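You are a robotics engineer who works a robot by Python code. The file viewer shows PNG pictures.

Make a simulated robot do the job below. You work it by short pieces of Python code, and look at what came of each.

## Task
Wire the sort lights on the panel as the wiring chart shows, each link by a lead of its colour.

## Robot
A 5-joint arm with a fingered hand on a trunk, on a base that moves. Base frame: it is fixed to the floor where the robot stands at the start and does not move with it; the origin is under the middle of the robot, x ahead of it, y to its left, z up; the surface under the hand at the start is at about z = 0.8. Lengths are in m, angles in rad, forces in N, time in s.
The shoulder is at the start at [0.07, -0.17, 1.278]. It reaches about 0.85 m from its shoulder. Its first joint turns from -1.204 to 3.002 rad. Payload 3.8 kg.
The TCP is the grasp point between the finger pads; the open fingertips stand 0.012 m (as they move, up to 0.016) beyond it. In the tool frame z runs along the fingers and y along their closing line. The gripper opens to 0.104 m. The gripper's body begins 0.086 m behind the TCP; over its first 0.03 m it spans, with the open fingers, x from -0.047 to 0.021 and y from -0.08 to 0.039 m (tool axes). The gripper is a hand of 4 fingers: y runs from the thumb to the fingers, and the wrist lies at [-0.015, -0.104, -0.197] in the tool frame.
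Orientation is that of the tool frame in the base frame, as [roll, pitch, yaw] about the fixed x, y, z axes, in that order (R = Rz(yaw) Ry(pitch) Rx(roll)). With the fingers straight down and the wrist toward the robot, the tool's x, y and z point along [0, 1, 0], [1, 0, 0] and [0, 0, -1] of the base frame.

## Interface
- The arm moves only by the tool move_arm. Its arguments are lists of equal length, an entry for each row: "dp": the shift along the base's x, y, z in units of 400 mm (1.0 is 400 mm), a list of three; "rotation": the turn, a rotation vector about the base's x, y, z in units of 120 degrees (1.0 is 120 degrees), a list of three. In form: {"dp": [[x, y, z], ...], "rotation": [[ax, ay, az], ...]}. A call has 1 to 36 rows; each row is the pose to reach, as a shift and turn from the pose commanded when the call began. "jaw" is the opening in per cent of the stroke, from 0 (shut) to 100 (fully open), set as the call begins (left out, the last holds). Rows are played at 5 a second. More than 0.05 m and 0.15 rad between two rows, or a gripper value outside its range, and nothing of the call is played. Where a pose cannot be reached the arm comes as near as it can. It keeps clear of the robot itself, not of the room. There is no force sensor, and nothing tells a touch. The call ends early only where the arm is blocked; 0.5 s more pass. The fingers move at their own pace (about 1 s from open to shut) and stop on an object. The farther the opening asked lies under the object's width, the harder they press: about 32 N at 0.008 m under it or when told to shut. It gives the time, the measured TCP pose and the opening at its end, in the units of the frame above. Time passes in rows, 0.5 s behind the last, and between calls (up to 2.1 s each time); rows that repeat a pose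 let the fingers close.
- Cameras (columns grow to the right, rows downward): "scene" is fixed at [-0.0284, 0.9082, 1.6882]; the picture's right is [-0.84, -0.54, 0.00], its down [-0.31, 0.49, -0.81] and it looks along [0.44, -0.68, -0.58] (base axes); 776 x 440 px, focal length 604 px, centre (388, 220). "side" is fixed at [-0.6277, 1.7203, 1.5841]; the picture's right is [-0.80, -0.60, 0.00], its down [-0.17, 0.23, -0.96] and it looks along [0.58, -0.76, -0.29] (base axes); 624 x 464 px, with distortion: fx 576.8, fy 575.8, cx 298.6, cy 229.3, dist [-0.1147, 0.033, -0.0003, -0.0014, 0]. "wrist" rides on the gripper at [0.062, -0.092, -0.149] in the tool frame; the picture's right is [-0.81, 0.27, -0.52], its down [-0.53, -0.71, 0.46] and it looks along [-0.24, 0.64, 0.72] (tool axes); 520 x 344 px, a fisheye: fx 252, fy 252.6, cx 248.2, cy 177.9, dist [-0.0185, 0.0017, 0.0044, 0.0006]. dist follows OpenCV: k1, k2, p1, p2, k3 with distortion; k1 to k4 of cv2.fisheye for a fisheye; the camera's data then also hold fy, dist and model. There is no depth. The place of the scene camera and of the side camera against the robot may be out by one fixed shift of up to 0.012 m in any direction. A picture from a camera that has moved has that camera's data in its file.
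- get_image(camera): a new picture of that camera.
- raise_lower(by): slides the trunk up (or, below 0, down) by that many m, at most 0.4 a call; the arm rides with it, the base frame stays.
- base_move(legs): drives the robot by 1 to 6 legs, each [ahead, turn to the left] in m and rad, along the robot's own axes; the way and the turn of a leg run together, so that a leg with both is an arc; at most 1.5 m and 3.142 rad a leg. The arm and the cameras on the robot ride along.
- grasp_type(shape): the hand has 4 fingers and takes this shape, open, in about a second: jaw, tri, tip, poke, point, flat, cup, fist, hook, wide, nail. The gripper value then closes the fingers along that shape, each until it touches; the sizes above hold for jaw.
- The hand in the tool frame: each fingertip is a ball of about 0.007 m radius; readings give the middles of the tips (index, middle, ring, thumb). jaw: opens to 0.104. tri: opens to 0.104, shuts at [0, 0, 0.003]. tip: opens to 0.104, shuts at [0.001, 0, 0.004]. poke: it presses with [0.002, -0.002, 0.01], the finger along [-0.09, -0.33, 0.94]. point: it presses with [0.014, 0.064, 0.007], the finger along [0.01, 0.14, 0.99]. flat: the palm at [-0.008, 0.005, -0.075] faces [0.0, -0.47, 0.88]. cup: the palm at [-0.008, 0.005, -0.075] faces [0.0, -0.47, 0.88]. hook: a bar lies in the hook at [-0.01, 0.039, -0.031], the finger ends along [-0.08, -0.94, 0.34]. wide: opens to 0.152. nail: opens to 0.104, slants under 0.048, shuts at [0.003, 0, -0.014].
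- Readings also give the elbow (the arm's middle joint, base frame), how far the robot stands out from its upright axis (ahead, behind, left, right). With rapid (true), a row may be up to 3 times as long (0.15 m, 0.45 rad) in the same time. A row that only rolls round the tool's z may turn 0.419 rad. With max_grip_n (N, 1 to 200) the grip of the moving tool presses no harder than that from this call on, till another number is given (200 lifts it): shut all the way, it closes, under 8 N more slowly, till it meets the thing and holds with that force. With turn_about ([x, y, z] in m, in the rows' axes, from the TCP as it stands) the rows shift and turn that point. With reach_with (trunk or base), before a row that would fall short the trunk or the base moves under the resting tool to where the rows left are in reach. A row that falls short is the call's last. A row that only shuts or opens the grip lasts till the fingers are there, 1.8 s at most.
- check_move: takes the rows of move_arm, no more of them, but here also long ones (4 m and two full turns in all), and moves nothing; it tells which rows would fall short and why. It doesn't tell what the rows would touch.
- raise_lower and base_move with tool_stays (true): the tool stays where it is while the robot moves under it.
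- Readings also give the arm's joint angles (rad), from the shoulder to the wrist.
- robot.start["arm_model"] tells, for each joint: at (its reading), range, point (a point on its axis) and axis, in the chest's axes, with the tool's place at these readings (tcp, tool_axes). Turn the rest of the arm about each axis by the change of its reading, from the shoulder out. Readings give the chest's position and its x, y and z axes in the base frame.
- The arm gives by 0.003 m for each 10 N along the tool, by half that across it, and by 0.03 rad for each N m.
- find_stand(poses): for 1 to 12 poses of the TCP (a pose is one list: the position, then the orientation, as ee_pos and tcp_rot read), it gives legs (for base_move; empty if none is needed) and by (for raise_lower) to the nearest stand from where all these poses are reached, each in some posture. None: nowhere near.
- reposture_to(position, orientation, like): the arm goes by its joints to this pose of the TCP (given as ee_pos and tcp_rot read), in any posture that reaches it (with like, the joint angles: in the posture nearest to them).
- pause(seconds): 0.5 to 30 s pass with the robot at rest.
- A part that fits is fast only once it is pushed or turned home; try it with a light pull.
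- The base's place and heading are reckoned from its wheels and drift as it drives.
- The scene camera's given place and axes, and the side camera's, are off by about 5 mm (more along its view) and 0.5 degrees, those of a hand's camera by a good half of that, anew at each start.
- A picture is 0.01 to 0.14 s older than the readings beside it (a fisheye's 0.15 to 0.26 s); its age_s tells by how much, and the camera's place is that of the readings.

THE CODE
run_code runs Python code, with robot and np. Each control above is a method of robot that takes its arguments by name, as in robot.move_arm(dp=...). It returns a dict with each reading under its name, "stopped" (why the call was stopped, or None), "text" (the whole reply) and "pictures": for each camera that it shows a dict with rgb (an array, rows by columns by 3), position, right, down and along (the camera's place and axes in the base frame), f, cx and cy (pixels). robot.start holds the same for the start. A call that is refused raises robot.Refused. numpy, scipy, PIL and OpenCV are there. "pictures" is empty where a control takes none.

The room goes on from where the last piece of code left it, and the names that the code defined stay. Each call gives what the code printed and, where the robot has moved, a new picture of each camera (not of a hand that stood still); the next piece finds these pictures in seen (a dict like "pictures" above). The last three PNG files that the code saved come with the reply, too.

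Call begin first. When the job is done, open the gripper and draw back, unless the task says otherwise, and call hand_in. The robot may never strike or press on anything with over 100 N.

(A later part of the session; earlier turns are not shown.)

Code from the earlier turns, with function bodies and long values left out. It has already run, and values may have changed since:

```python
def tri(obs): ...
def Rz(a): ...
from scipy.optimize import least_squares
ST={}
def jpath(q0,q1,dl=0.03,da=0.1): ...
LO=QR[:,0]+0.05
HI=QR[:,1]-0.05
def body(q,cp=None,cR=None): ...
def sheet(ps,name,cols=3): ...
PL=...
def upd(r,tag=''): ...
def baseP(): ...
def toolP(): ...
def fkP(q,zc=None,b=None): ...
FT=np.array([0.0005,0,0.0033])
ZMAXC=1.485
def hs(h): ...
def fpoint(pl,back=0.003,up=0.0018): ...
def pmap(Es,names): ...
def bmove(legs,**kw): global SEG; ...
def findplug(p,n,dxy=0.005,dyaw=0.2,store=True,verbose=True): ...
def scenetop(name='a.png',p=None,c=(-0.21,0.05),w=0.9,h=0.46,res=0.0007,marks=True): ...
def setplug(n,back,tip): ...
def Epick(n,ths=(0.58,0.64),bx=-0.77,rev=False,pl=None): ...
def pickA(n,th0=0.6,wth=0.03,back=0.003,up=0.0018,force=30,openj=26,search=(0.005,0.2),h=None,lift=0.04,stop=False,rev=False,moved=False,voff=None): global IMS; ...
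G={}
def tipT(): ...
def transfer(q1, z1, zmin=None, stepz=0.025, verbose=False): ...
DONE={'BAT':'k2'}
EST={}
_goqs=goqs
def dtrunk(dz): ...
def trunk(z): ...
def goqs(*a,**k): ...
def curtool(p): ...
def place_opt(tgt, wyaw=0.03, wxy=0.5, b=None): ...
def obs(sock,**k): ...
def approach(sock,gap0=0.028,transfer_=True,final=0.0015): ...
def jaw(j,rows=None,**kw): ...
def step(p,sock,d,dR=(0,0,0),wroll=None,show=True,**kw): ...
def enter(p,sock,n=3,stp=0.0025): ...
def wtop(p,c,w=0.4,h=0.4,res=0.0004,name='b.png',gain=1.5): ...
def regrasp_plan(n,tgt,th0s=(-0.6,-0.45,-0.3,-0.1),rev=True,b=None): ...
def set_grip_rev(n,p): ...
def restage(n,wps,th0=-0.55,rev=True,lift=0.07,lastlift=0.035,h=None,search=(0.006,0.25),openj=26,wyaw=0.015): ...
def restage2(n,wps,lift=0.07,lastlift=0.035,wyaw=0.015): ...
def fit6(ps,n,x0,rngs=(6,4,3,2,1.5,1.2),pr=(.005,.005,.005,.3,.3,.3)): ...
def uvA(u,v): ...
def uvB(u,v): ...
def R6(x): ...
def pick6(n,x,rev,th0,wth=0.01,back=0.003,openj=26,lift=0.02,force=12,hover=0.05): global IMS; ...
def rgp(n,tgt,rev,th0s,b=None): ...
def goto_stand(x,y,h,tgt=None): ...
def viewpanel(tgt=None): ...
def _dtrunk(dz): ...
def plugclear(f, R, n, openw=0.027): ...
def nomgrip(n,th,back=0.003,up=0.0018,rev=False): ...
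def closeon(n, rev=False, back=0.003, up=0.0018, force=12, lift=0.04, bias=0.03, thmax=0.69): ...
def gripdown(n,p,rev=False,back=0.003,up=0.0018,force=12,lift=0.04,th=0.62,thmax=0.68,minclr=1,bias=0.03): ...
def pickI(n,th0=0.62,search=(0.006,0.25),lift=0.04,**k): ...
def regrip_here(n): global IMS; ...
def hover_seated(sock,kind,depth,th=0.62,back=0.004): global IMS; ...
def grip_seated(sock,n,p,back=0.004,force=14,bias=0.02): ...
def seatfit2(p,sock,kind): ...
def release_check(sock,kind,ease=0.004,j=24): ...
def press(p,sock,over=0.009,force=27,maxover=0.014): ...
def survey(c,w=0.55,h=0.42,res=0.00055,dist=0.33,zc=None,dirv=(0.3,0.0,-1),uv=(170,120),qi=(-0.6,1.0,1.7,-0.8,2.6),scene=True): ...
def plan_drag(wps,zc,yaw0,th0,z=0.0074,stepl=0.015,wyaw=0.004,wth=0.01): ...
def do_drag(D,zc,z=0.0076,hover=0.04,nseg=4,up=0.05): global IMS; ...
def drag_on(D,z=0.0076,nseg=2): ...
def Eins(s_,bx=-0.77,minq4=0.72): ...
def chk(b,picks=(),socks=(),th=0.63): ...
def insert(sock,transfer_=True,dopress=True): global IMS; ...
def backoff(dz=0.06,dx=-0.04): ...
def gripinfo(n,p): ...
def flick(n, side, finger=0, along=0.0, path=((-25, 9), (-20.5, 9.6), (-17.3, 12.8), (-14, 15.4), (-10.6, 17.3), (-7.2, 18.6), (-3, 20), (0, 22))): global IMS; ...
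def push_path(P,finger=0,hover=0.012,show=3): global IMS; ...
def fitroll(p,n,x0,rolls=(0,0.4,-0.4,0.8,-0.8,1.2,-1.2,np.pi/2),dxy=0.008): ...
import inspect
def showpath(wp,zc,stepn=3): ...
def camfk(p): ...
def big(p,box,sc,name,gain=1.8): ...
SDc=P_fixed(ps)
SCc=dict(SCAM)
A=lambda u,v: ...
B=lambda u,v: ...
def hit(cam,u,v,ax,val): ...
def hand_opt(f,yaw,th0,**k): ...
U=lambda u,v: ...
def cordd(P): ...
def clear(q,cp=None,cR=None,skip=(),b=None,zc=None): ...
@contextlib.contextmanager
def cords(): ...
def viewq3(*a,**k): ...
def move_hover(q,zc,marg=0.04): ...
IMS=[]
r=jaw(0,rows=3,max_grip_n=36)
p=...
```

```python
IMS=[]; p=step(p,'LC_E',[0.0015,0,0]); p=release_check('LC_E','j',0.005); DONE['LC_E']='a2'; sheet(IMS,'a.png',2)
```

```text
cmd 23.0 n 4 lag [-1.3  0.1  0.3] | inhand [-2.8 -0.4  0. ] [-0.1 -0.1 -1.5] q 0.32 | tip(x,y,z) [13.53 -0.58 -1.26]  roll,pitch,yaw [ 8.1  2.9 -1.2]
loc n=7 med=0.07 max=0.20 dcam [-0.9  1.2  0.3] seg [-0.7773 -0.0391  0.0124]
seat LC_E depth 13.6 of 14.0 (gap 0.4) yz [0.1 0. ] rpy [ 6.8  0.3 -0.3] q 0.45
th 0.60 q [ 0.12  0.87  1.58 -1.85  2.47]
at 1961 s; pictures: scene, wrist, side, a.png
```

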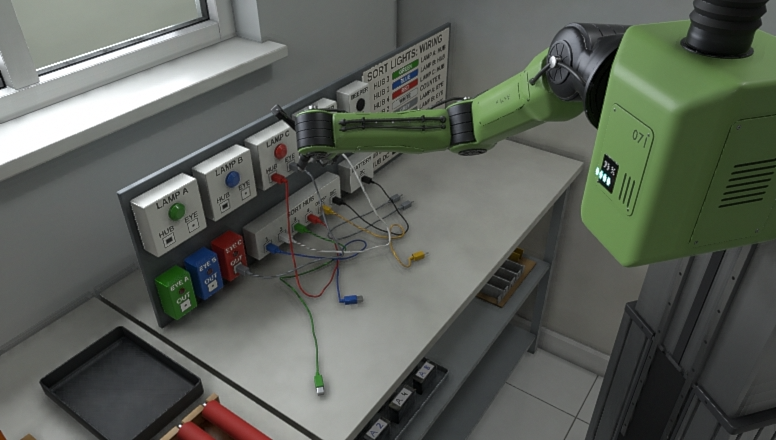

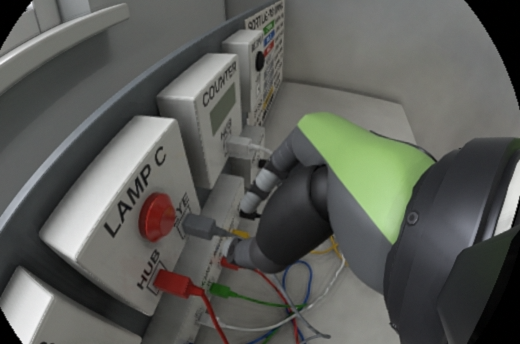

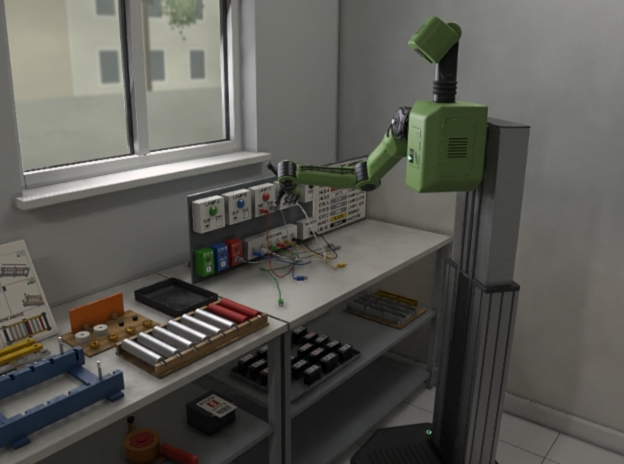

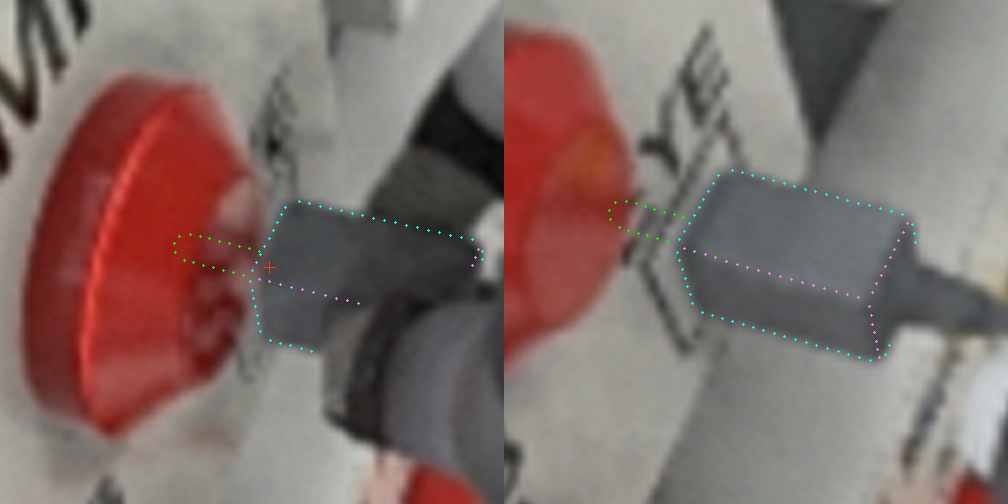

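```python
seatfit2(p,'LC_H','r'); seatfit2(p,'CNT','r')
backoff(0.06,-0.1)
pmap([Epick('c2',ths=(-0.55,-0.4,-0.25),rev=True),Epick('y2',ths=(-0.55,-0.4,-0.25),rev=True),Eins('BPR')],['c2 rev','y2 rev','BPR'])
```

```text
seat LC_H depth 10.9 of 12.0 (gap 1.1) yz [-0.1  0. ] rpy [0.7 0.6 2.1] q 0.47
seat CNT depth 13.4 of 12.0 (gap -1.4) yz [-0.  0.] rpy [-0.1  0.1  0.3] q 0.24
      c2 rev                            | y2 rev                            | BPR                              
 -0.6 ................................. | .....................65321....... | .................................
 -0.5 ................................. | .....................542113...... | .................................
 -0.4 ...............653............... | ....................6420121...... | .................................
 -0.3 ...............5421.............. | ...................642011013..... | .................................
 -0.2 ..............642012............. | ...................420000111..... | .................................
 -0.1 .............64201101............ | ..................5200000001..... | .................................
 -0.0 ............642010011............ | .................510000000134.... | .................................
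  0.1 ...........64100001001........... | ................5100000000246.... | .................................
  0.2 ...........41000000024........... | ...............610000000024...... | ................654..............
  0.3 ..........410000000246........... | ..............6100000000025...... | ..............64321..............
  0.4 .........400000000136............ | ..............000000000014....... | .............5200003.............
  0.5 .......6300000000035............. | .............10000000001256...... | ...........630001325.............
  0.6 ......6200000000025.............. | ............200000000002345...... | ..........40001246...............
  0.7 .....51000000000236.............. | ...........2000000000112236...... | ........62001345.................
  0.8 ....4000000000013553............. | ..........30000000011111225...... | .......4000356...................
  0.9 ..63000000000012434.............. | .........30000000111111024....... | ......30025......................
  1.0 .510000000001124335.............. | .......630000001111110014........ | ....52024........................
  1.1 400000000122333332............... | ......520000012111111112......... | ...4014..........................
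  1.2 000000012344333224............... | .....410000122221011111.......... | .62026...........................
  1.3 00000124454433223................ | ...52000013333221112113.......... | 5014.............................
  1.4 0000245655433224................. | 6520000234444321312113........... | 026..............................
  1.5 00145..65543224.................. | 300002456665435433211............ | 4................................
  1.6 335....65433246.................. | 000246....65465.62213............ | .................................
at 1965 s; pictures: scene, wrist, side
```

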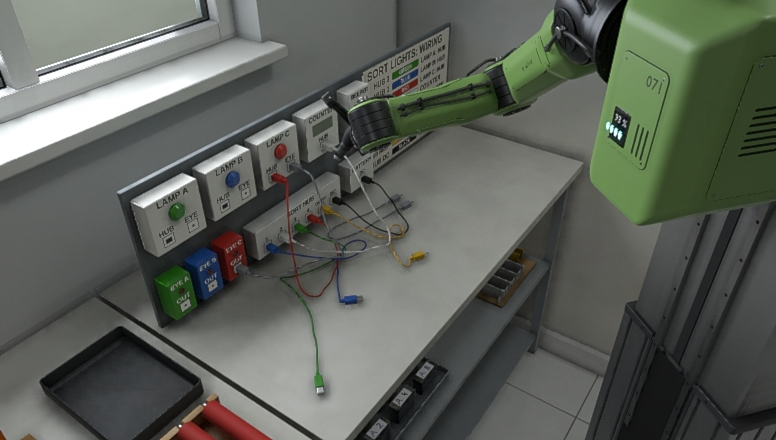

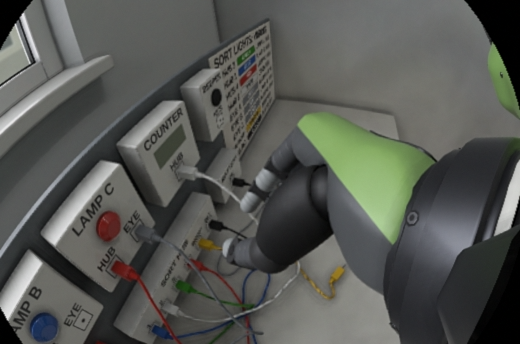

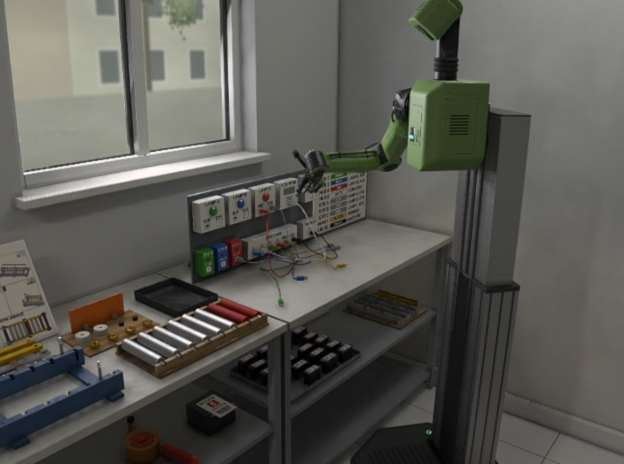

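```python
TH=(-0.55,-0.4,-0.25)
pmap([Epick('c2',ths=TH,rev=True),Epick('c2',ths=TH,rev=True,pl=[-0.34,0.2,2.5]),Epick('c2',ths=TH,rev=True,pl=[-0.34,0.0,2.5]),Epick('c2',ths=TH,rev=True,pl=[-0.34,0.2,2.0])],['c2 rev','lay .2 2.5','lay 0 2.5','lay .2 2.0'])
```

```text
c2 rev                            | lay .2 2.5                        | lay 0 2.5                         | lay .2 2.0                       
 -0.4 ...............653............... | ................................. | ................................. | .................................
 -0.3 ...............5421.............. | ................................. | ................................. | .................................
 -0.2 ..............642012............. | ................................. | ................................. | .....................65555.......
 -0.1 .............64201101............ | ................................. | ................................. | ...................4443333.......
 -0.0 ............642010011............ | .......................66654445.. | ..................66654445....... | ..................1121111111.....
  0.1 ...........64100001001........... | ...................6645433110014. | ..............6645433110014...... | ................211112233343.....
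  0.2 ...........41000000024........... | ................5554321100011121. | ...........5554321100011121...... | ...............11233455566.......
  0.3 ..........410000000246........... | ...............43111011233343546. | ..........43111011233343546...... | .............6634556.............
  0.4 .........400000000136............ | ..............2111112456......... | .........2111112456.............. | ...............6.................
  0.5 .......6300000000035............. | ............111235646............ | .......111235646................. | .................................
  0.6 ......6200000000025.............. | ...........1111.................. | ......1111....................... | .................................
  0.7 .....51000000000236.............. | ..........2223................... | .....2223........................ | .................................
  0.8 ....4000000000013553............. | ..........445.................... | .....445......................... | .................................
  0.9 ..63000000000012434.............. | .........66...................... | ....66........................... | .................................
  1.0 .510000000001124335.............. | ................................. | ................................. | .................................
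  1.1 400000000122333332............... | ................................. | ................................. | .................................
  1.2 000000012344333224............... | ................................. | ................................. | .................................
  1.3 00000124454433223................ | ................................. | ................................. | .................................
  1.4 0000245655433224................. | ................................. | ................................. | .................................
  1.5 00145..65543224.................. | ................................. | ................................. | .................................
  1.6 335....65433246.................. | ................................. | ................................. | .................................
at 1965 s; pictures: none, as the robot has not moved
```

```python
p=goto_stand(baseP()[0],baseP()[1],0.36)
p=survey((-0.2,-0.17),w=0.6,h=0.42,res=0.0006,dist=0.36)
```

```text
path [(0.207, 'tip'), (0.098, 'tip')] ends (0.108, 'tip') (0.229, 'tip')
base [-0.7867  0.1403  0.3751] t 1973.1
view q [ 0.04  0.64  1.74 -1.45  0.67] tcp [-0.201 -0.127  0.987] cam [-0.259 -0.002  1.111] pix [152.  91.] [(0.174, 'tip'), (0.049, 'tip'), (0.514, 'upper')]
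  path [(0.167, 'tip'), (0.049, 'tip')] ends (0.141, 'tip') (0.049, 'tip')
loc n=11 med=0.06 max=0.12 dcam [-1.6 -0.6  0.1] seg [-0.7791 -0.0372  0.0076]
base [-0.7865  0.1418  0.3709]
view q [-0.32  0.42  2.   -1.38  2.95] tcp [-0.299 -0.037  0.931] cam [-0.349 -0.054  1.109] pix [177. 127.] [(0.102, 'tip'), (0.094, 'tip'), (0.535, 'upper')]
  path [(0.102, 'tip'), (0.049, 'tip')] ends (0.049, 'tip') (0.094, 'tip')
loc n=8 med=0.04 max=0.07 dcam [ 1.2 -0.2  0.1] seg [-0.7786 -0.0375  0.008 ]
at 1983 s; pictures: scene, wrist, side, a.png, b.png
```

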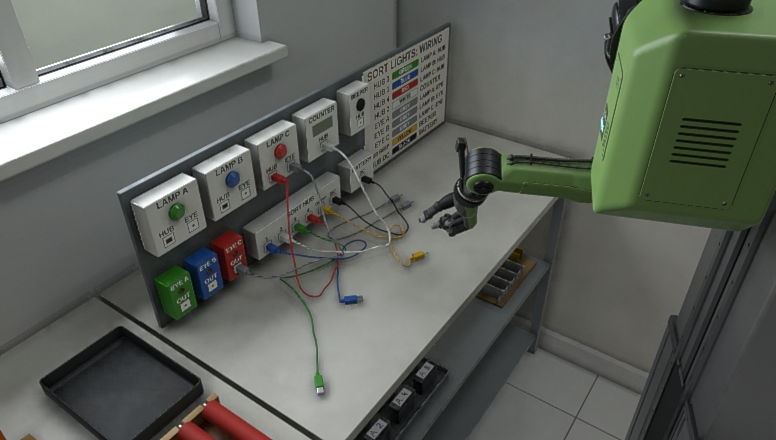

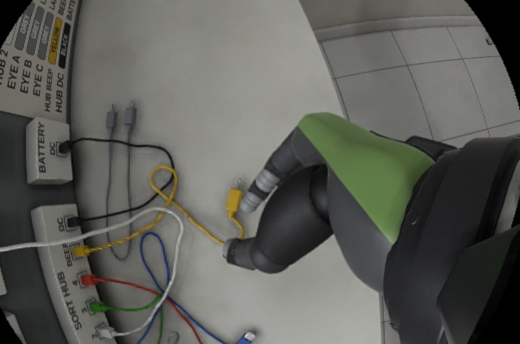

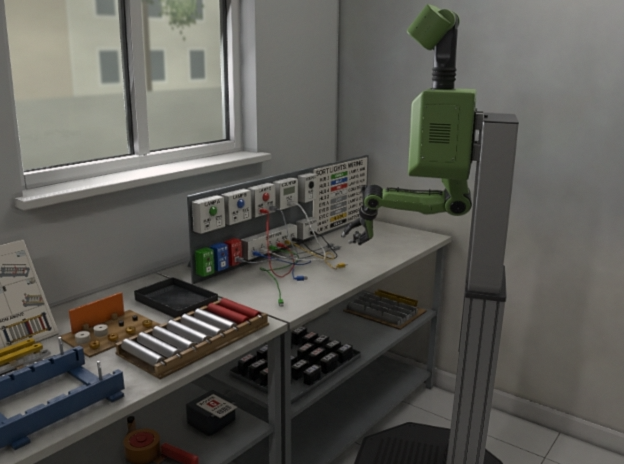

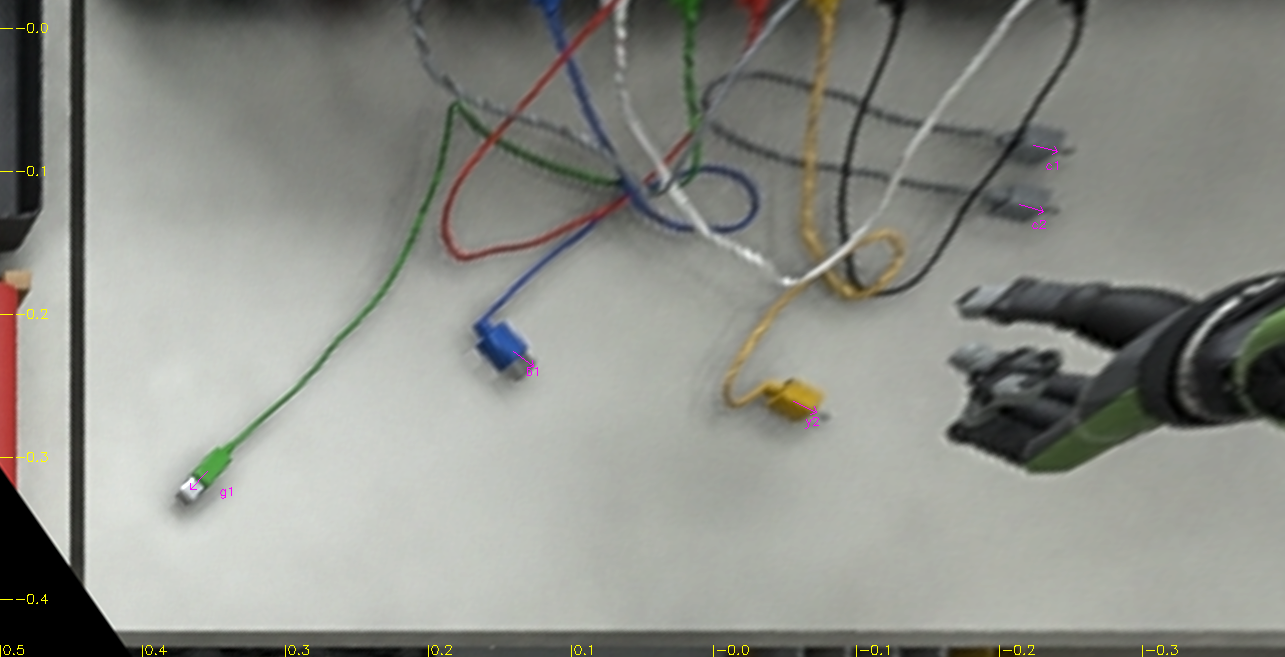

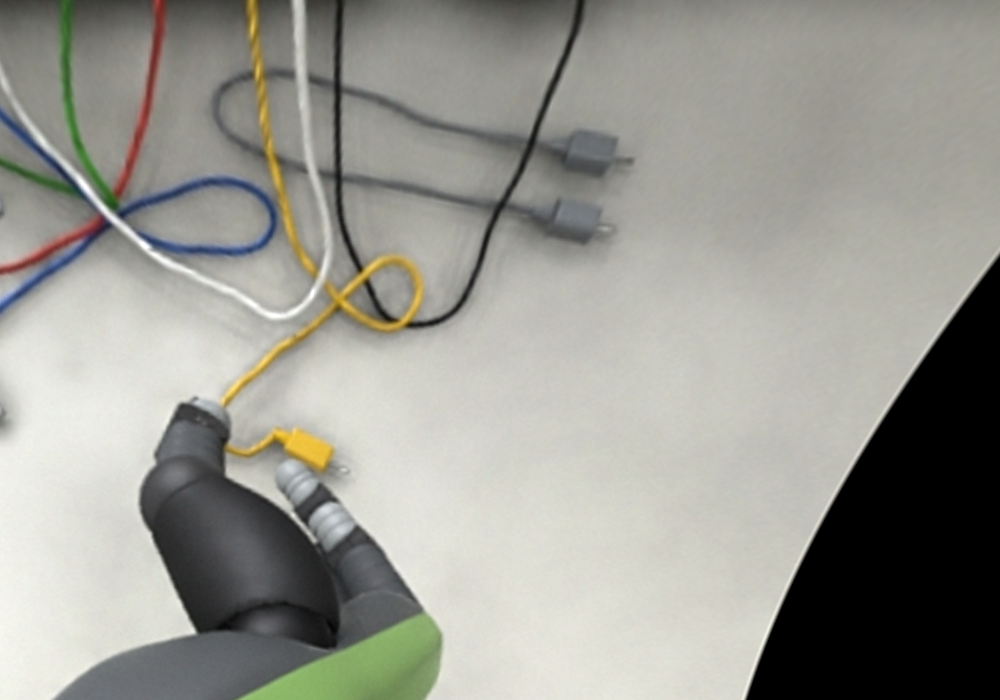

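```python
setplug('c1',(568,152),(634,161)); setplug('c2',(552,217),(616,230)); setplug('y2',(286,440),(347,472))
ims=[findplug(p,n,0.005,0.2) for n in ('c1','c2','y2')]; sheet(ims,'a.png',3)
for th0 in (-0.45,-0.25,0,0.25):
    h=hand_opt(fpoint(PL['c2']),PL['c2'][2]+np.pi,th0,wth=0.01,zmax=ZMAXC-0.04); print(th0,hs(h),plugclear(h['f'],h['R'],'c2'))
    P,rad,nm=body(h['q'],np.array([*baseP()[:2],h['zc']]),Rz(baseP()[2])); print('    ',[(n_,P[i].round(2)) for i,n_ in enumerate(nm) if n_ in('cam','palm2')])
    for t in ([-0.17,-0.36,-1.9],[-0.28,-0.42,-2.6],[-0.36,-0.28,-3.2],[-0.35,-0.05,2.6],[-0.34,0.14,2.5]):
        g=hand_opt(fpoint(t),t[2]+np.pi,h['th'],wth=0.02,wroll=0.05,wyaw=0.012,wxy=0.3,zmax=ZMAXC-0.045); print('       ',t,hs(g))
```

```text
c1 [-0.083 -0.224 -1.706]
c2 [-0.123 -0.214 -1.771]
y2 [-0.26  -0.054 -2.054]
c1 [-0.0823 -0.2233 -1.7794] moved [ 0.6  0.4 -4.2] score 8.9 q 0.51
c2 [-0.1233 -0.2139 -1.7795] moved [-0.6 -0.4 -0.5] score 7.4 q 0.39
y2 [-0.2607 -0.0554 -2.0633] moved [-0.3 -1.7 -0.5] score 8.1 q 0.47
-0.45 q [ 0.26  0.67  1.28 -1.16  0.38] zc 1.262 err [-0. -0.  0.] dyaw 0.00 th -0.45 roll 0.00 [(4, 'c1:tip2'), (32, 'table')]
     [('cam', array([-0.19, -0.07,  0.93])), ('palm2', array([-0.1 , -0.19,  0.89]))]
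        [-0.17, -0.36, -1.9] q [ 0.32  0.73  0.59 -0.6   0.43] zc 1.364 err [-0.   0.1  0. ] dyaw -0.01 th -0.46 roll -0.00
        [-0.28, -0.42, -2.6] q [ 0.23  0.79  0.59 -1.01  0.98] zc 1.362 err [-0.  0.  0.] dyaw 0.00 th -0.45 roll -0.00
        [-0.36, -0.28, -3.2] q [ 0.19  0.59  0.76 -1.52  1.56] zc 1.422 err [-0.  0.  0.] dyaw -0.00 th -0.45 roll 0.00
        [-0.35, -0.05, 2.6] q [ 0.45  0.28  0.6  -1.8   2.1 ] zc 1.436 err [ 0.  0. -0.] dyaw 0.01 th -0.45 roll -0.00
        [-0.34, 0.14, 2.5] q [ 0.62  0.01  0.57 -1.96  2.45] zc 1.390 err [-0.1 -0.1  0. ] dyaw -0.03 th -0.45 roll 0.00
-0.25 q [ 0.42  0.55  0.6  -0.56  0.37] zc 1.400 err [-0.  0.  0.] dyaw -0.00 th -0.29 roll -0.00 [(5, 'c1:tip2'), (32, 'table')]
     [('cam', array([-0.19, -0.09,  0.94])), ('palm2', array([-0.11, -0.2 ,  0.89]))]
        [-0.17, -0.36, -1.9] q [ 0.37  0.72  0.52 -0.59  0.52] zc 1.369 err [-0.3  1.   0. ] dyaw -0.11 th -0.40 roll -0.02
        [-0.28, -0.42, -2.6] q [ 0.24  0.77  0.48 -0.82  1.05] zc 1.392 err [-0.1  1.   0. ] dyaw 0.00 th -0.35 roll -0.02
        [-0.36, -0.28, -3.2] q [ 0.07  0.58  0.89 -1.42  1.68] zc 1.440 err [ 0.5  0.3 -0.1] dyaw 0.04 th -0.31 roll -0.01
        [-0.35, -0.05, 2.6] q [ 0.27  0.28  1.03 -1.96  2.24] zc 1.412 err [-0.  -0.1  0. ] dyaw -0.03 th -0.29 roll 0.00
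        [-0.34, 0.14, 2.5] q [ 0.55  0.    0.69 -1.96  2.6 ] zc 1.397 err [ 0.1 -0.1  0. ] dyaw -0.14 th -0.34 roll 0.00
0 q [ 0.43  0.54  0.57 -0.54  0.37] zc 1.403 err [-0.  0.  0.] dyaw -0.00 th -0.28 roll -0.00 [(5, 'c1:tip2'), (33, 'table')]
     [('cam', array([-0.19, -0.09,  0.94])), ('palm2', array([-0.11, -0.2 ,  0.89]))]
        [-0.17, -0.36, -1.9] q [ 0.37  0.72  0.51 -0.59  0.52] zc 1.369 err [-0.3  1.   0. ] dyaw -0.12 th -0.39 roll -0.02
        [-0.28, -0.42, -2.6] q [ 0.24  0.77  0.48 -0.82  1.06] zc 1.392 err [-0.1  1.   0. ] dyaw 0.00 th -0.34 roll -0.02
        [-0.36, -0.28, -3.2] q [ 0.06  0.58  0.89 -1.42  1.68] zc 1.440 err [ 0.5  0.3 -0.1] dyaw 0.04 th -0.31 roll -0.01
        [-0.35, -0.05, 2.6] q [ 0.27  0.28  1.03 -1.96  2.25] zc 1.412 err [-0.  -0.1  0. ] dyaw -0.03 th -0.29 roll 0.00
        [-0.34, 0.14, 2.5] q [ 0.55  0.    0.69 -1.96  2.61] zc 1.397 err [ 0.1 -0.2  0. ] dyaw -0.14 th -0.34 roll 0.00
0.25 q [ 0.44  0.54  0.54 -0.52  0.37] zc 1.406 err [-0.   0.1  0. ] dyaw -0.00 th -0.28 roll -0.00 [(5, 'c1:tip2'), (33, 'table')]
     [('cam', array([-0.19, -0.09,  0.95])), ('palm2', array([-0.11, -0.2 ,  0.89]))]
        [-0.17, -0.36, -1.9] q [ 0.37  0.72  0.51 -0.59  0.52] zc 1.369 err [-0.3  1.1  0. ] dyaw -0.12 th -0.39 roll -0.02
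        [-0.28, -0.42, -2.6] q [ 0.24  0.77  0.48 -0.81  1.06] zc 1.393 err [-0.1  1.   0. ] dyaw 0.00 th -0.34 roll -0.02
        [-0.36, -0.28, -3.2] q [ 0.06  0.58  0.9  -1.42  1.68] zc 1.440 err [ 0.5  0.3 -0.1] dyaw 0.04 th -0.30 roll -0.02
        [-0.35, -0.05, 2.6] q [ 0.26  0.28  1.03 -1.96  2.25] zc 1.412 err [-0.  -0.1  0. ] dyaw -0.03 th -0.29 roll 0.00
        [-0.34, 0.14, 2.5] q [ 0.55  0.    0.69 -1.96  2.61] zc 1.398 err [ 0.1 -0.2  0. ] dyaw -0.14 th -0.33 roll 0.00
at 1983 s; pictures: a.png
```

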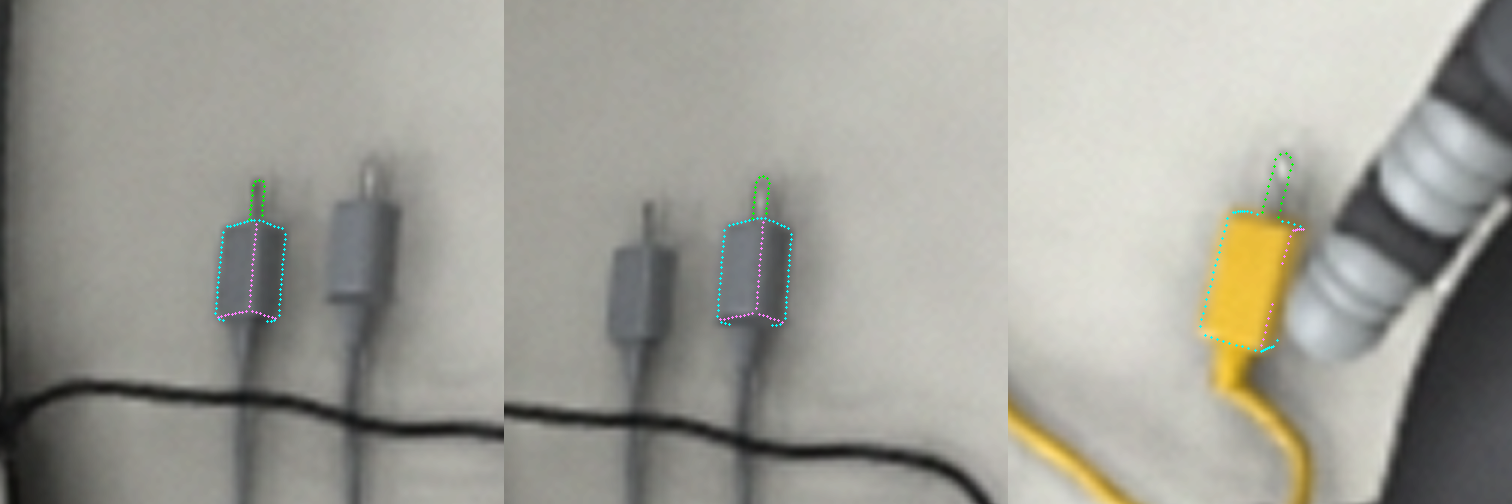

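```python
p=pickA('c2',th0=-0.38,wth=0.01,force=12,rev=True,lift=0.02,search=(0.005,0.2),openj=24); set_grip_rev('c2',ST['gp'])
w=ST['r']['grip_width']; assert 0.006<w<0.017,w
for t,lf in (([-0.17,-0.36,-1.9],0.025),([-0.28,-0.42,-2.6],0.035)):
    g=place_opt(t,wyaw=0.012,wxy=0.3); transfer(g['q'],min(ZMAXC,g['zc']+lf))
print(ST['r']['grip_width'])
```

```text
pick c2 q [ 0.28  0.62  1.07 -0.94  0.4 ] zc 1.322 err [-0. -0.  0.] dyaw 0.00 th -0.38 roll 0.00
  path [(0.071, 'tip'), (-0.041, 'tip')] ends (0.094, 'tip') (-0.041, 'tip')
loc n=4 med=0.03 max=0.04 dcam [1.  0.7 0.2] seg [-0.7784 -0.0374  0.0081]
c2 [-0.1228 -0.2134 -1.8086] moved [ 0.5  0.5 -1.7] score 8.1 q 0.50
replan q [ 0.28  0.63  1.11 -1.    0.42] zc 1.309 err [-0. -0.  0.] dyaw 0.00 th -0.38 roll 0.00
clear [(5, 'c1:tip2'), (32, 'table')]
  align d [0.1 0.  0. ] dR [ 0.  0. -1.] dz 0.0 left [ 0. -0.  0.]
err(along,left,up) [ 0.9  0.1 20.1] dyaw 0.000 th -0.38 roll 0.002
c2 [-0.123  -0.2126 -1.7869] moved [-0.2  0.8  1.2] score 0.0 q 0.28
err(along,left,up) [0.5 0.6 0.1] dyaw 0.001 th -0.38 roll 0.001
grip 0.0099 [0.0002, 0.0115, 0.0047] [-0.0001, -0.0158, 0.0034]
grip 0.0099
place q [ 0.36  0.72  0.54 -0.6   0.49] zc 1.367 err [-0.3  0.8 -0. ] dyaw -0.09 th -0.42 roll -0.01 want th -0.38
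place q [ 0.24  0.78  0.53 -0.9   1.02] zc 1.380 err [-0.   0.5  0. ] dyaw 0.01 th -0.39 roll -0.01 want th -0.38
0.009
at 2012 s; pictures: scene, wrist, side
```

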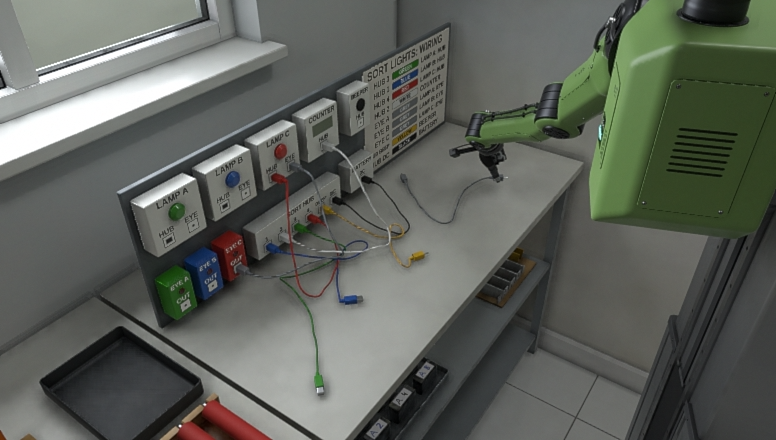

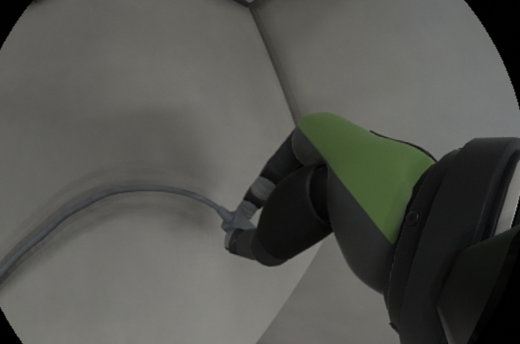

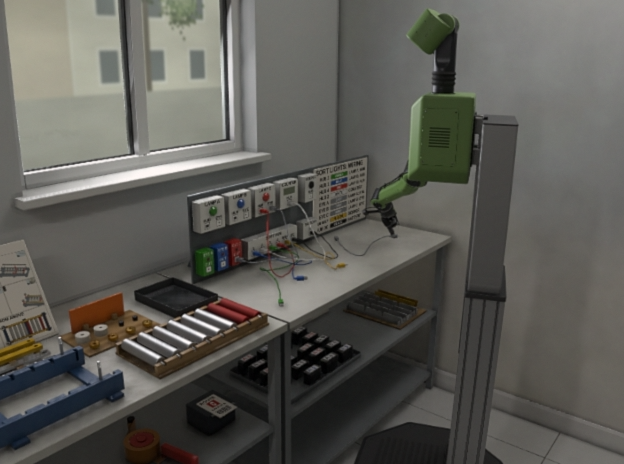

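```python
def free_opt(f,qi,zi,cdir=None,wq=0.01,wz=0.02,wc=0.03,zmax=None,marg=0.04,b=None):
    b=baseP() if b is None else b; zmax=ZMAXC if zmax is None else zmax
    ce=-G['R'][:,0]
    def F(x):
        p_,R=fkP(x[:5],x[5],b); c=R@ce
        with cords(): D=clear(x[:5],b=b,zc=x[5],skip=('tip','ring','thumb'))[0].ravel()
        return np.r_[p_+R@FT-f,wq*(x[:5]-qi),wz*(x[5]-zi),0.05*max(0,c[2]-0.1),(wc*(c-cdir) if cdir is not None else []),2*np.minimum(D-marg,0)]
    o=least_squares(F,np.r_[np.clip(qi,LO+1e-3,HI-1e-3),min(zi,zmax-1e-4)],bounds=(np.r_[LO,1.05],np.r_[HI,zmax])); x=o.x; p_,R=fkP(x[:5],x[5],b)
    print('f',np.round(f,2),'q',x[:5].round(2),'zc %.3f'%x[5],'err',((p_+R@FT-f)*1000).round(0),'cord',(R@ce).round(2),'hand',R[:,2].round(2))
    return x[:5],x[5]
qi,zi=ST['q'].copy(),ST['cp'][2]; HP=[]
for f in ([-0.25,-0.39,0.98],[-0.23,-0.36,1.12],[-0.22,-0.34,1.25],[-0.23,-0.32,1.38],[-0.31,-0.15,1.39],[-0.31,0.05,1.39],[-0.31,0.24,1.39]):
    qi,zi=free_opt(np.array(f),qi,1.485,wq=0.004); HP.append((qi,zi))
scenetop(c=(-0.21,-0.1),w=1.1);
```

```text
f [-0.25 -0.39  0.98] q [ 0.39  0.8   0.62 -1.26  0.96] zc 1.485 err [ 0. -0. -0.] cord [ 0.92  0.39 -0.09] hand [-0.43 -0.14 -0.89]
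f [-0.23 -0.36  1.12] q [ 0.65  0.89  0.71 -1.77  0.87] zc 1.485 err [ 0. -0. -0.] cord [ 0.97  0.17 -0.16] hand [-0.53  0.06 -0.85]
f [-0.22 -0.34  1.25] q [ 1.15  1.    0.44 -1.96  0.61] zc 1.485 err [ 0. -0. -0.] cord [ 0.99  0.13 -0.07] hand [-0.48  0.42 -0.77]
f [-0.23 -0.32  1.38] q [ 1.56  1.02  0.4  -1.96 -0.39] zc 1.485 err [ 27. -20.  -8.] cord [0.46 0.84 0.29] hand [-0.58  0.15 -0.8 ]
f [-0.31 -0.15  1.39] q [ 1.49  0.79  0.4  -1.96 -0.39] zc 1.485 err [168. -76. -46.] cord [0.26 0.93 0.25] hand [-0.65 -0.01 -0.76]
f [-0.31  0.05  1.39] q [ 1.49  0.25  0.4  -1.96 -0.39] zc 1.485 err [212.  25. -58.] cord [-0.24  0.93  0.29] hand [-0.57 -0.32 -0.76]
f [-0.31  0.24  1.39] q [ 1.53 -0.13  0.4  -1.96 -0.22] zc 1.485 err [148.  50. -36.] cord [-0.44  0.85  0.3 ] hand [-0.47 -0.4  -0.79]
at 2012 s; pictures: a.png
```

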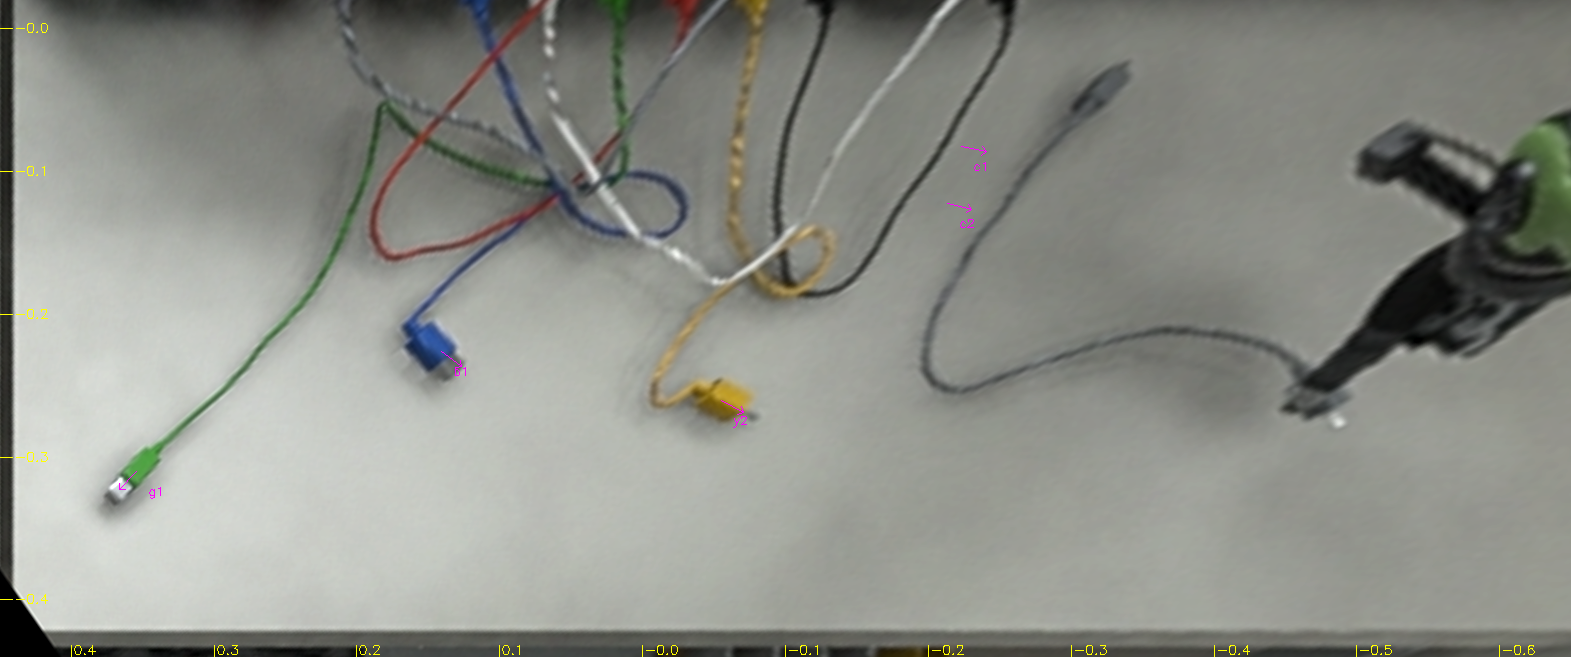

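```python
qi,zi=ST['q'].copy(),ST['cp'][2]; HP=[]
for f,qs in (([-0.25,-0.39,0.98],[0.39,0.8,0.62,-1.26,0.7]),([-0.23,-0.36,1.12],[0.3,0.85,1.2,-1.6,0.2]),([-0.22,-0.34,1.25],[0.4,0.9,1.5,-1.6,-0.3]),([-0.24,-0.32,1.38],[0.55,0.9,1.7,-1.6,-0.6]),([-0.30,-0.15,1.39],[0.4,0.7,2.1,-1.8,-0.5]),([-0.31,0.05,1.39],[0.3,0.3,2.2,-1.8,-0.3]),([-0.31,0.24,1.39],[0.3,0.0,2.2,-1.8,-0.1])):
    qi,zi=free_opt(np.array(f),np.array(qs),1.485,wq=0.004); HP.append((qi,zi))
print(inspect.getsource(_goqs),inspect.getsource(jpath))
```

```text
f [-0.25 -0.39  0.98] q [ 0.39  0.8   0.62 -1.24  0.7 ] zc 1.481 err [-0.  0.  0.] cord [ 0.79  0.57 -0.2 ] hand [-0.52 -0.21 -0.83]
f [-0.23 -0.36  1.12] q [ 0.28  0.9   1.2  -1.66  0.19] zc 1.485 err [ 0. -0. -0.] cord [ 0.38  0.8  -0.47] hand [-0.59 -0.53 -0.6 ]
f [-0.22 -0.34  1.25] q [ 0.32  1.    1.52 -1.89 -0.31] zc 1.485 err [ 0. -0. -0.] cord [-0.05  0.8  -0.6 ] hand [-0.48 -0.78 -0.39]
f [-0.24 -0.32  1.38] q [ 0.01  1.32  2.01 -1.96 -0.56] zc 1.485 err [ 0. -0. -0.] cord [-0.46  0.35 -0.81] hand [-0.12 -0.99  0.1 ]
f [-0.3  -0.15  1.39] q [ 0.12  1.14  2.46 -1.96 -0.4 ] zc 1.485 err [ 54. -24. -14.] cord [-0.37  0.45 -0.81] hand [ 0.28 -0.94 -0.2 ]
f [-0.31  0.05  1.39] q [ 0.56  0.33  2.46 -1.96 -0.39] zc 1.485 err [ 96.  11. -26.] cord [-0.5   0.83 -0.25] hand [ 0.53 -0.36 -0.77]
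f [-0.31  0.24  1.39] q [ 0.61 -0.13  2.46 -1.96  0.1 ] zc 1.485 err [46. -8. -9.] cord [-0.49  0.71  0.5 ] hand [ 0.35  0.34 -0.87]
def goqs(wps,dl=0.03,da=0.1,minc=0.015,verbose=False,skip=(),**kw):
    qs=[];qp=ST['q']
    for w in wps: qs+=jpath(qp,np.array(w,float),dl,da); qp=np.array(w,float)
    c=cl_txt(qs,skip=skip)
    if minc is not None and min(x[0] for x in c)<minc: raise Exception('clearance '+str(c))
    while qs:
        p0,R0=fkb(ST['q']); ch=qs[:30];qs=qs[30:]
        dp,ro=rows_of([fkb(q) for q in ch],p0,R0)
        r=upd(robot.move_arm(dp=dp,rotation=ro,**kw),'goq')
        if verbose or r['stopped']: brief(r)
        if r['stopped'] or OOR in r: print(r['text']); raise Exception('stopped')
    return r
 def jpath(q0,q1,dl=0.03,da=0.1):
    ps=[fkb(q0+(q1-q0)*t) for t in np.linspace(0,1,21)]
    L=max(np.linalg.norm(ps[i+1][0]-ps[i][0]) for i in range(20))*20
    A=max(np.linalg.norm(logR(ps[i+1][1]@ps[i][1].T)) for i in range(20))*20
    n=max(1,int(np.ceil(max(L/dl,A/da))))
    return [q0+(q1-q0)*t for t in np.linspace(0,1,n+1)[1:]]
at 2012 s; pictures: none, as the robot has not moved
```

```python
b0=baseP(); bb=np.array([b0[0]-0.08*np.cos(b0[2]),b0[1]-0.08*np.sin(b0[2]),b0[2]])
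def planH(b):
    HP=[]
    for f,qs in (([-0.30,-0.39,0.98],[0.39,0.8,0.62,-1.26,0.7]),([-0.27,-0.36,1.12],[0.3,0.85,1.2,-1.6,0.4]),([-0.26,-0.34,1.23],[0.4,0.9,1.4,-1.8,0.1]),([-0.27,-0.30,1.34],[0.5,0.9,1.7,-1.9,-0.2]),([-0.29,-0.15,1.34],[0.4,0.7,2.0,-1.9,-0.2]),([-0.30,0.05,1.34],[0.3,0.3,2.1,-1.9,-0.2]),([-0.31,0.24,1.34],[0.3,0.0,2.1,-1.9,-0.2])):
        HP.append(free_opt(np.array(f),np.array(qs),1.485,wq=0.004,b=b))
    return HP
HP=planH(bb)
for t in ([-0.36,0.0,3.0],[-0.37,0.2,2.5]): g=place_opt(t,wyaw=0.012,wxy=0.3,b=bb)
```

```text
f [-0.3  -0.39  0.98] q [ 0.43  0.77  0.65 -1.24  0.7 ] zc 1.483 err [-0. -0.  0.] cord [ 0.78  0.6  -0.14] hand [-0.48 -0.19 -0.86]
f [-0.27 -0.36  1.12] q [ 0.33  0.87  1.23 -1.62  0.4 ] zc 1.485 err [ 0. -0. -0.] cord [ 0.53  0.78 -0.32] hand [-0.48 -0.46 -0.75]
f [-0.26 -0.34  1.23] q [ 0.44  0.94  1.44 -1.84  0.09] zc 1.485 err [ 0. -0. -0.] cord [ 0.35  0.84 -0.41] hand [-0.46 -0.58 -0.68]
f [-0.27 -0.3   1.34] q [ 0.39  1.04  1.88 -1.96 -0.22] zc 1.485 err [ 0. -0. -0.] cord [ 0.    0.79 -0.61] hand [-0.21 -0.85 -0.49]
f [-0.29 -0.15  1.34] q [ 0.32  0.85  2.36 -1.96 -0.23] zc 1.485 err [ 0. -0. -0.] cord [-0.24  0.8  -0.55] hand [ 0.25 -0.78 -0.58]
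f [-0.3   0.05  1.34] q [ 0.52  0.28  2.46 -1.96 -0.31] zc 1.485 err [ 2.  0. -1.] cord [-0.5   0.86 -0.14] hand [ 0.48 -0.29 -0.83]
f [-0.31  0.24  1.34] q [ 0.68 -0.13  2.17 -1.96  0.  ] zc 1.485 err [  9. -15.  -1.] cord [-0.47  0.76  0.45] hand [ 0.18  0.2  -0.96]
place q [ 0.64  0.21  0.6  -1.96  2.22] zc 1.368 err [-0.8 -0.6  0. ] dyaw -0.48 th -0.42 roll 0.03 want th -0.38
place q [ 0.87 -0.1   0.38 -1.96  2.66] zc 1.319 err [-1.  -0.5  0. ] dyaw -0.10 th -0.37 roll 0.02 want th -0.38
at 2012 s; pictures: none, as the robot has not moved
```

```python
jaw(0,rows=2,max_grip_n=15); dtrunk(0.05); bmove([[-0.08,0]]); EST.clear(); trunk(1.483)
goqs([h[0] for h in HP[:4]],dl=0.018,da=0.07,skip=('tip','ring','thumb')); upd(robot.pause(seconds=1.5)); print(ST['r']['grip_width'],toolP()[0])
```

```text
0.0105 [-0.2686 -0.2946  1.3388]
at 2025 s; pictures: scene, wrist, side
```

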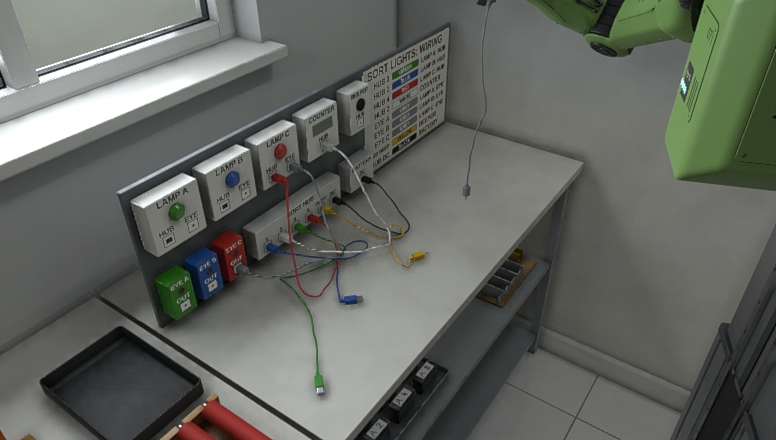

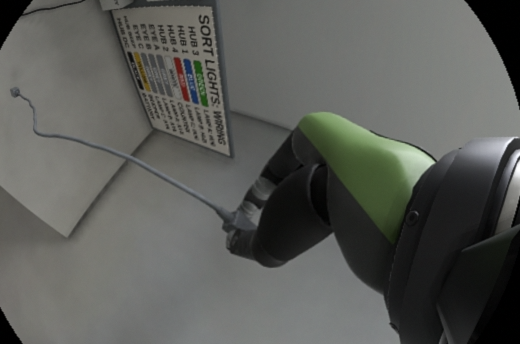

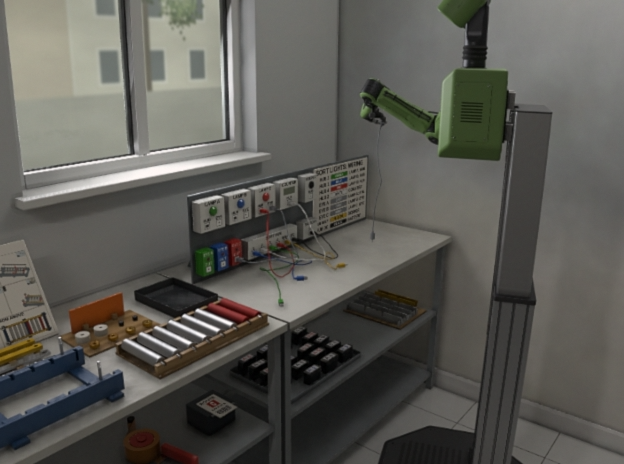

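```python
goqs([h[0] for h in HP[4:]],dl=0.018,da=0.07,skip=('tip','ring','thumb')); upd(robot.pause(seconds=2.0)); print(ST['r']['grip_width'],toolP()[0])
```

```text
0.0115 [-0.2998  0.2247  1.3398]
at 2035 s; pictures: scene, wrist, side
```

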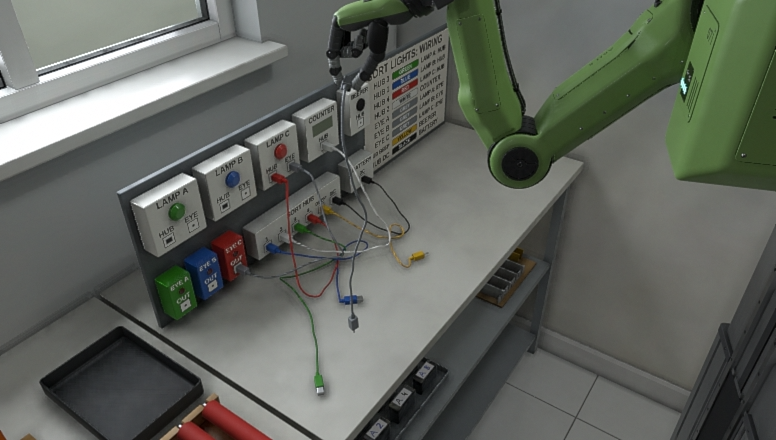

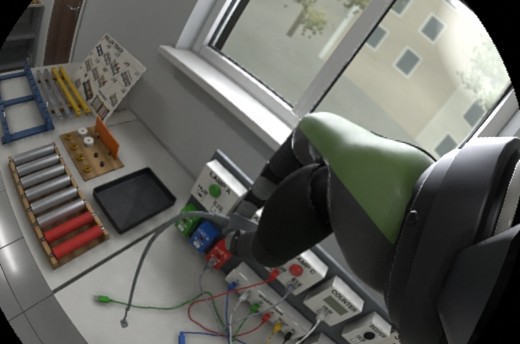

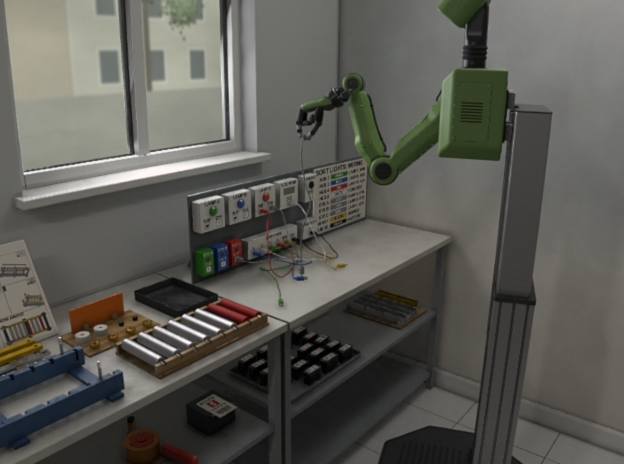

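```python
print(tri([(SCc,(354,332)),(SDc,(302,277))]))
pw=camfk(dict(seen['wrist'])); print(tri([(SCc,(354,324)),(pw['P'],(125,323))]))
LP=[]
for f,qs in (([-0.29,0.22,1.26],[0.6,-0.1,2.0,-1.9,0.0]),([-0.29,0.15,1.20],[0.4,0.1,1.9,-1.9,0.1]),([-0.30,0.06,1.10],[0.2,0.3,1.8,-1.9,0.4]),([-0.32,-0.01,1.0],[0.1,0.35,1.6,-1.9,0.9]),([-0.36,0.0,0.93],[0.3,0.25,1.2,-1.9,1.6])):
    LP.append(free_opt(np.array(f),np.array(qs),1.45,wq=0.004,wz=0.005))
```

```text
(array([-0.3302,  0.2669,  0.8749]), [array([ 1.6, -0.1]), array([-0.9, -0. ])])
(array([-0.3241,  0.2656,  0.8913]), [array([-1. , -0.3]), array([-0.3,  0.7])])
f [-0.29  0.22  1.26] q [ 0.63 -0.13  1.98 -1.93 -0.47] zc 1.485 err [ 2. -3. -0.] cord [-0.72  0.67  0.19] hand [ 0.15 -0.11 -0.98]
f [-0.29  0.15  1.2 ] q [ 0.44  0.01  2.17 -1.8  -0.37] zc 1.446 err [ 0. -0.  0.] cord [-0.62  0.78  0.11] hand [ 0.26 -0.14 -0.96]
f [-0.3   0.06  1.1 ] q [ 0.27  0.21  2.06 -1.76 -0.13] zc 1.445 err [ 0. -0.  0.] cord [-0.38  0.92  0.11] hand [ 0.03 -0.28 -0.96]
f [-0.32 -0.01  1.  ] q [ 0.35  0.31  1.51 -1.95  0.87] zc 1.461 err [-0. -0. -0.] cord [0.72 0.69 0.1 ] hand [-0.48  0.1  -0.87]
f [-0.36  0.    0.93] q [ 0.33  0.24  1.22 -1.9   1.6 ] zc 1.485 err [-0. -0. -0.] cord [1.   0.04 0.02] hand [-0.37  0.33 -0.87]
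at 2035 s; pictures: none, as the robot has not moved
```

```python
SK=('tip','ring','thumb')
trunk(1.483-0.065)
LP=[]
for f,qs in (([-0.295,0.135,1.21],[0.44,0.03,2.1,-1.85,-0.2]),([-0.30,0.04,1.11],[0.27,0.25,2.0,-1.8,0.1]),([-0.32,-0.03,1.0],[0.35,0.31,1.5,-1.9,0.87]),([-0.37,0.0,0.93],[0.33,0.24,1.2,-1.9,1.6])):
    LP.append(free_opt(np.array(f),np.array(qs),ST['cp'][2],wq=0.004,wz=1.0))
goqs([h[0] for h in LP],dl=0.015,da=0.07,skip=SK); upd(robot.pause(seconds=0.5)); scenetop();
```

```text
f [-0.3   0.14  1.21] q [ 0.48  0.05  2.27 -1.87 -0.3 ] zc 1.421 err [ 0. -0. -0.] cord [-0.58  0.81  0.1 ] hand [ 0.3  -0.12 -0.94]
f [-0.3   0.04  1.11] q [ 0.29  0.27  2.15 -1.83 -0.03] zc 1.421 err [ 0. -0. -0.] cord [-0.3   0.95  0.1 ] hand [ 0.06 -0.27 -0.96]
f [-0.32 -0.03  1.  ] q [ 0.3   0.36  1.72 -1.96  0.57] zc 1.421 err [ 0. -0. -0.] cord [0.45 0.89 0.11] hand [-0.43 -0.09 -0.9 ]
f [-0.37  0.    0.93] q [ 0.21  0.27  1.63 -1.96  1.04] zc 1.421 err [ 0. -0. -0.] cord [0.8  0.59 0.11] hand [-0.47  0.16 -0.87]
at 2048 s; pictures: scene, wrist, side, a.png
```

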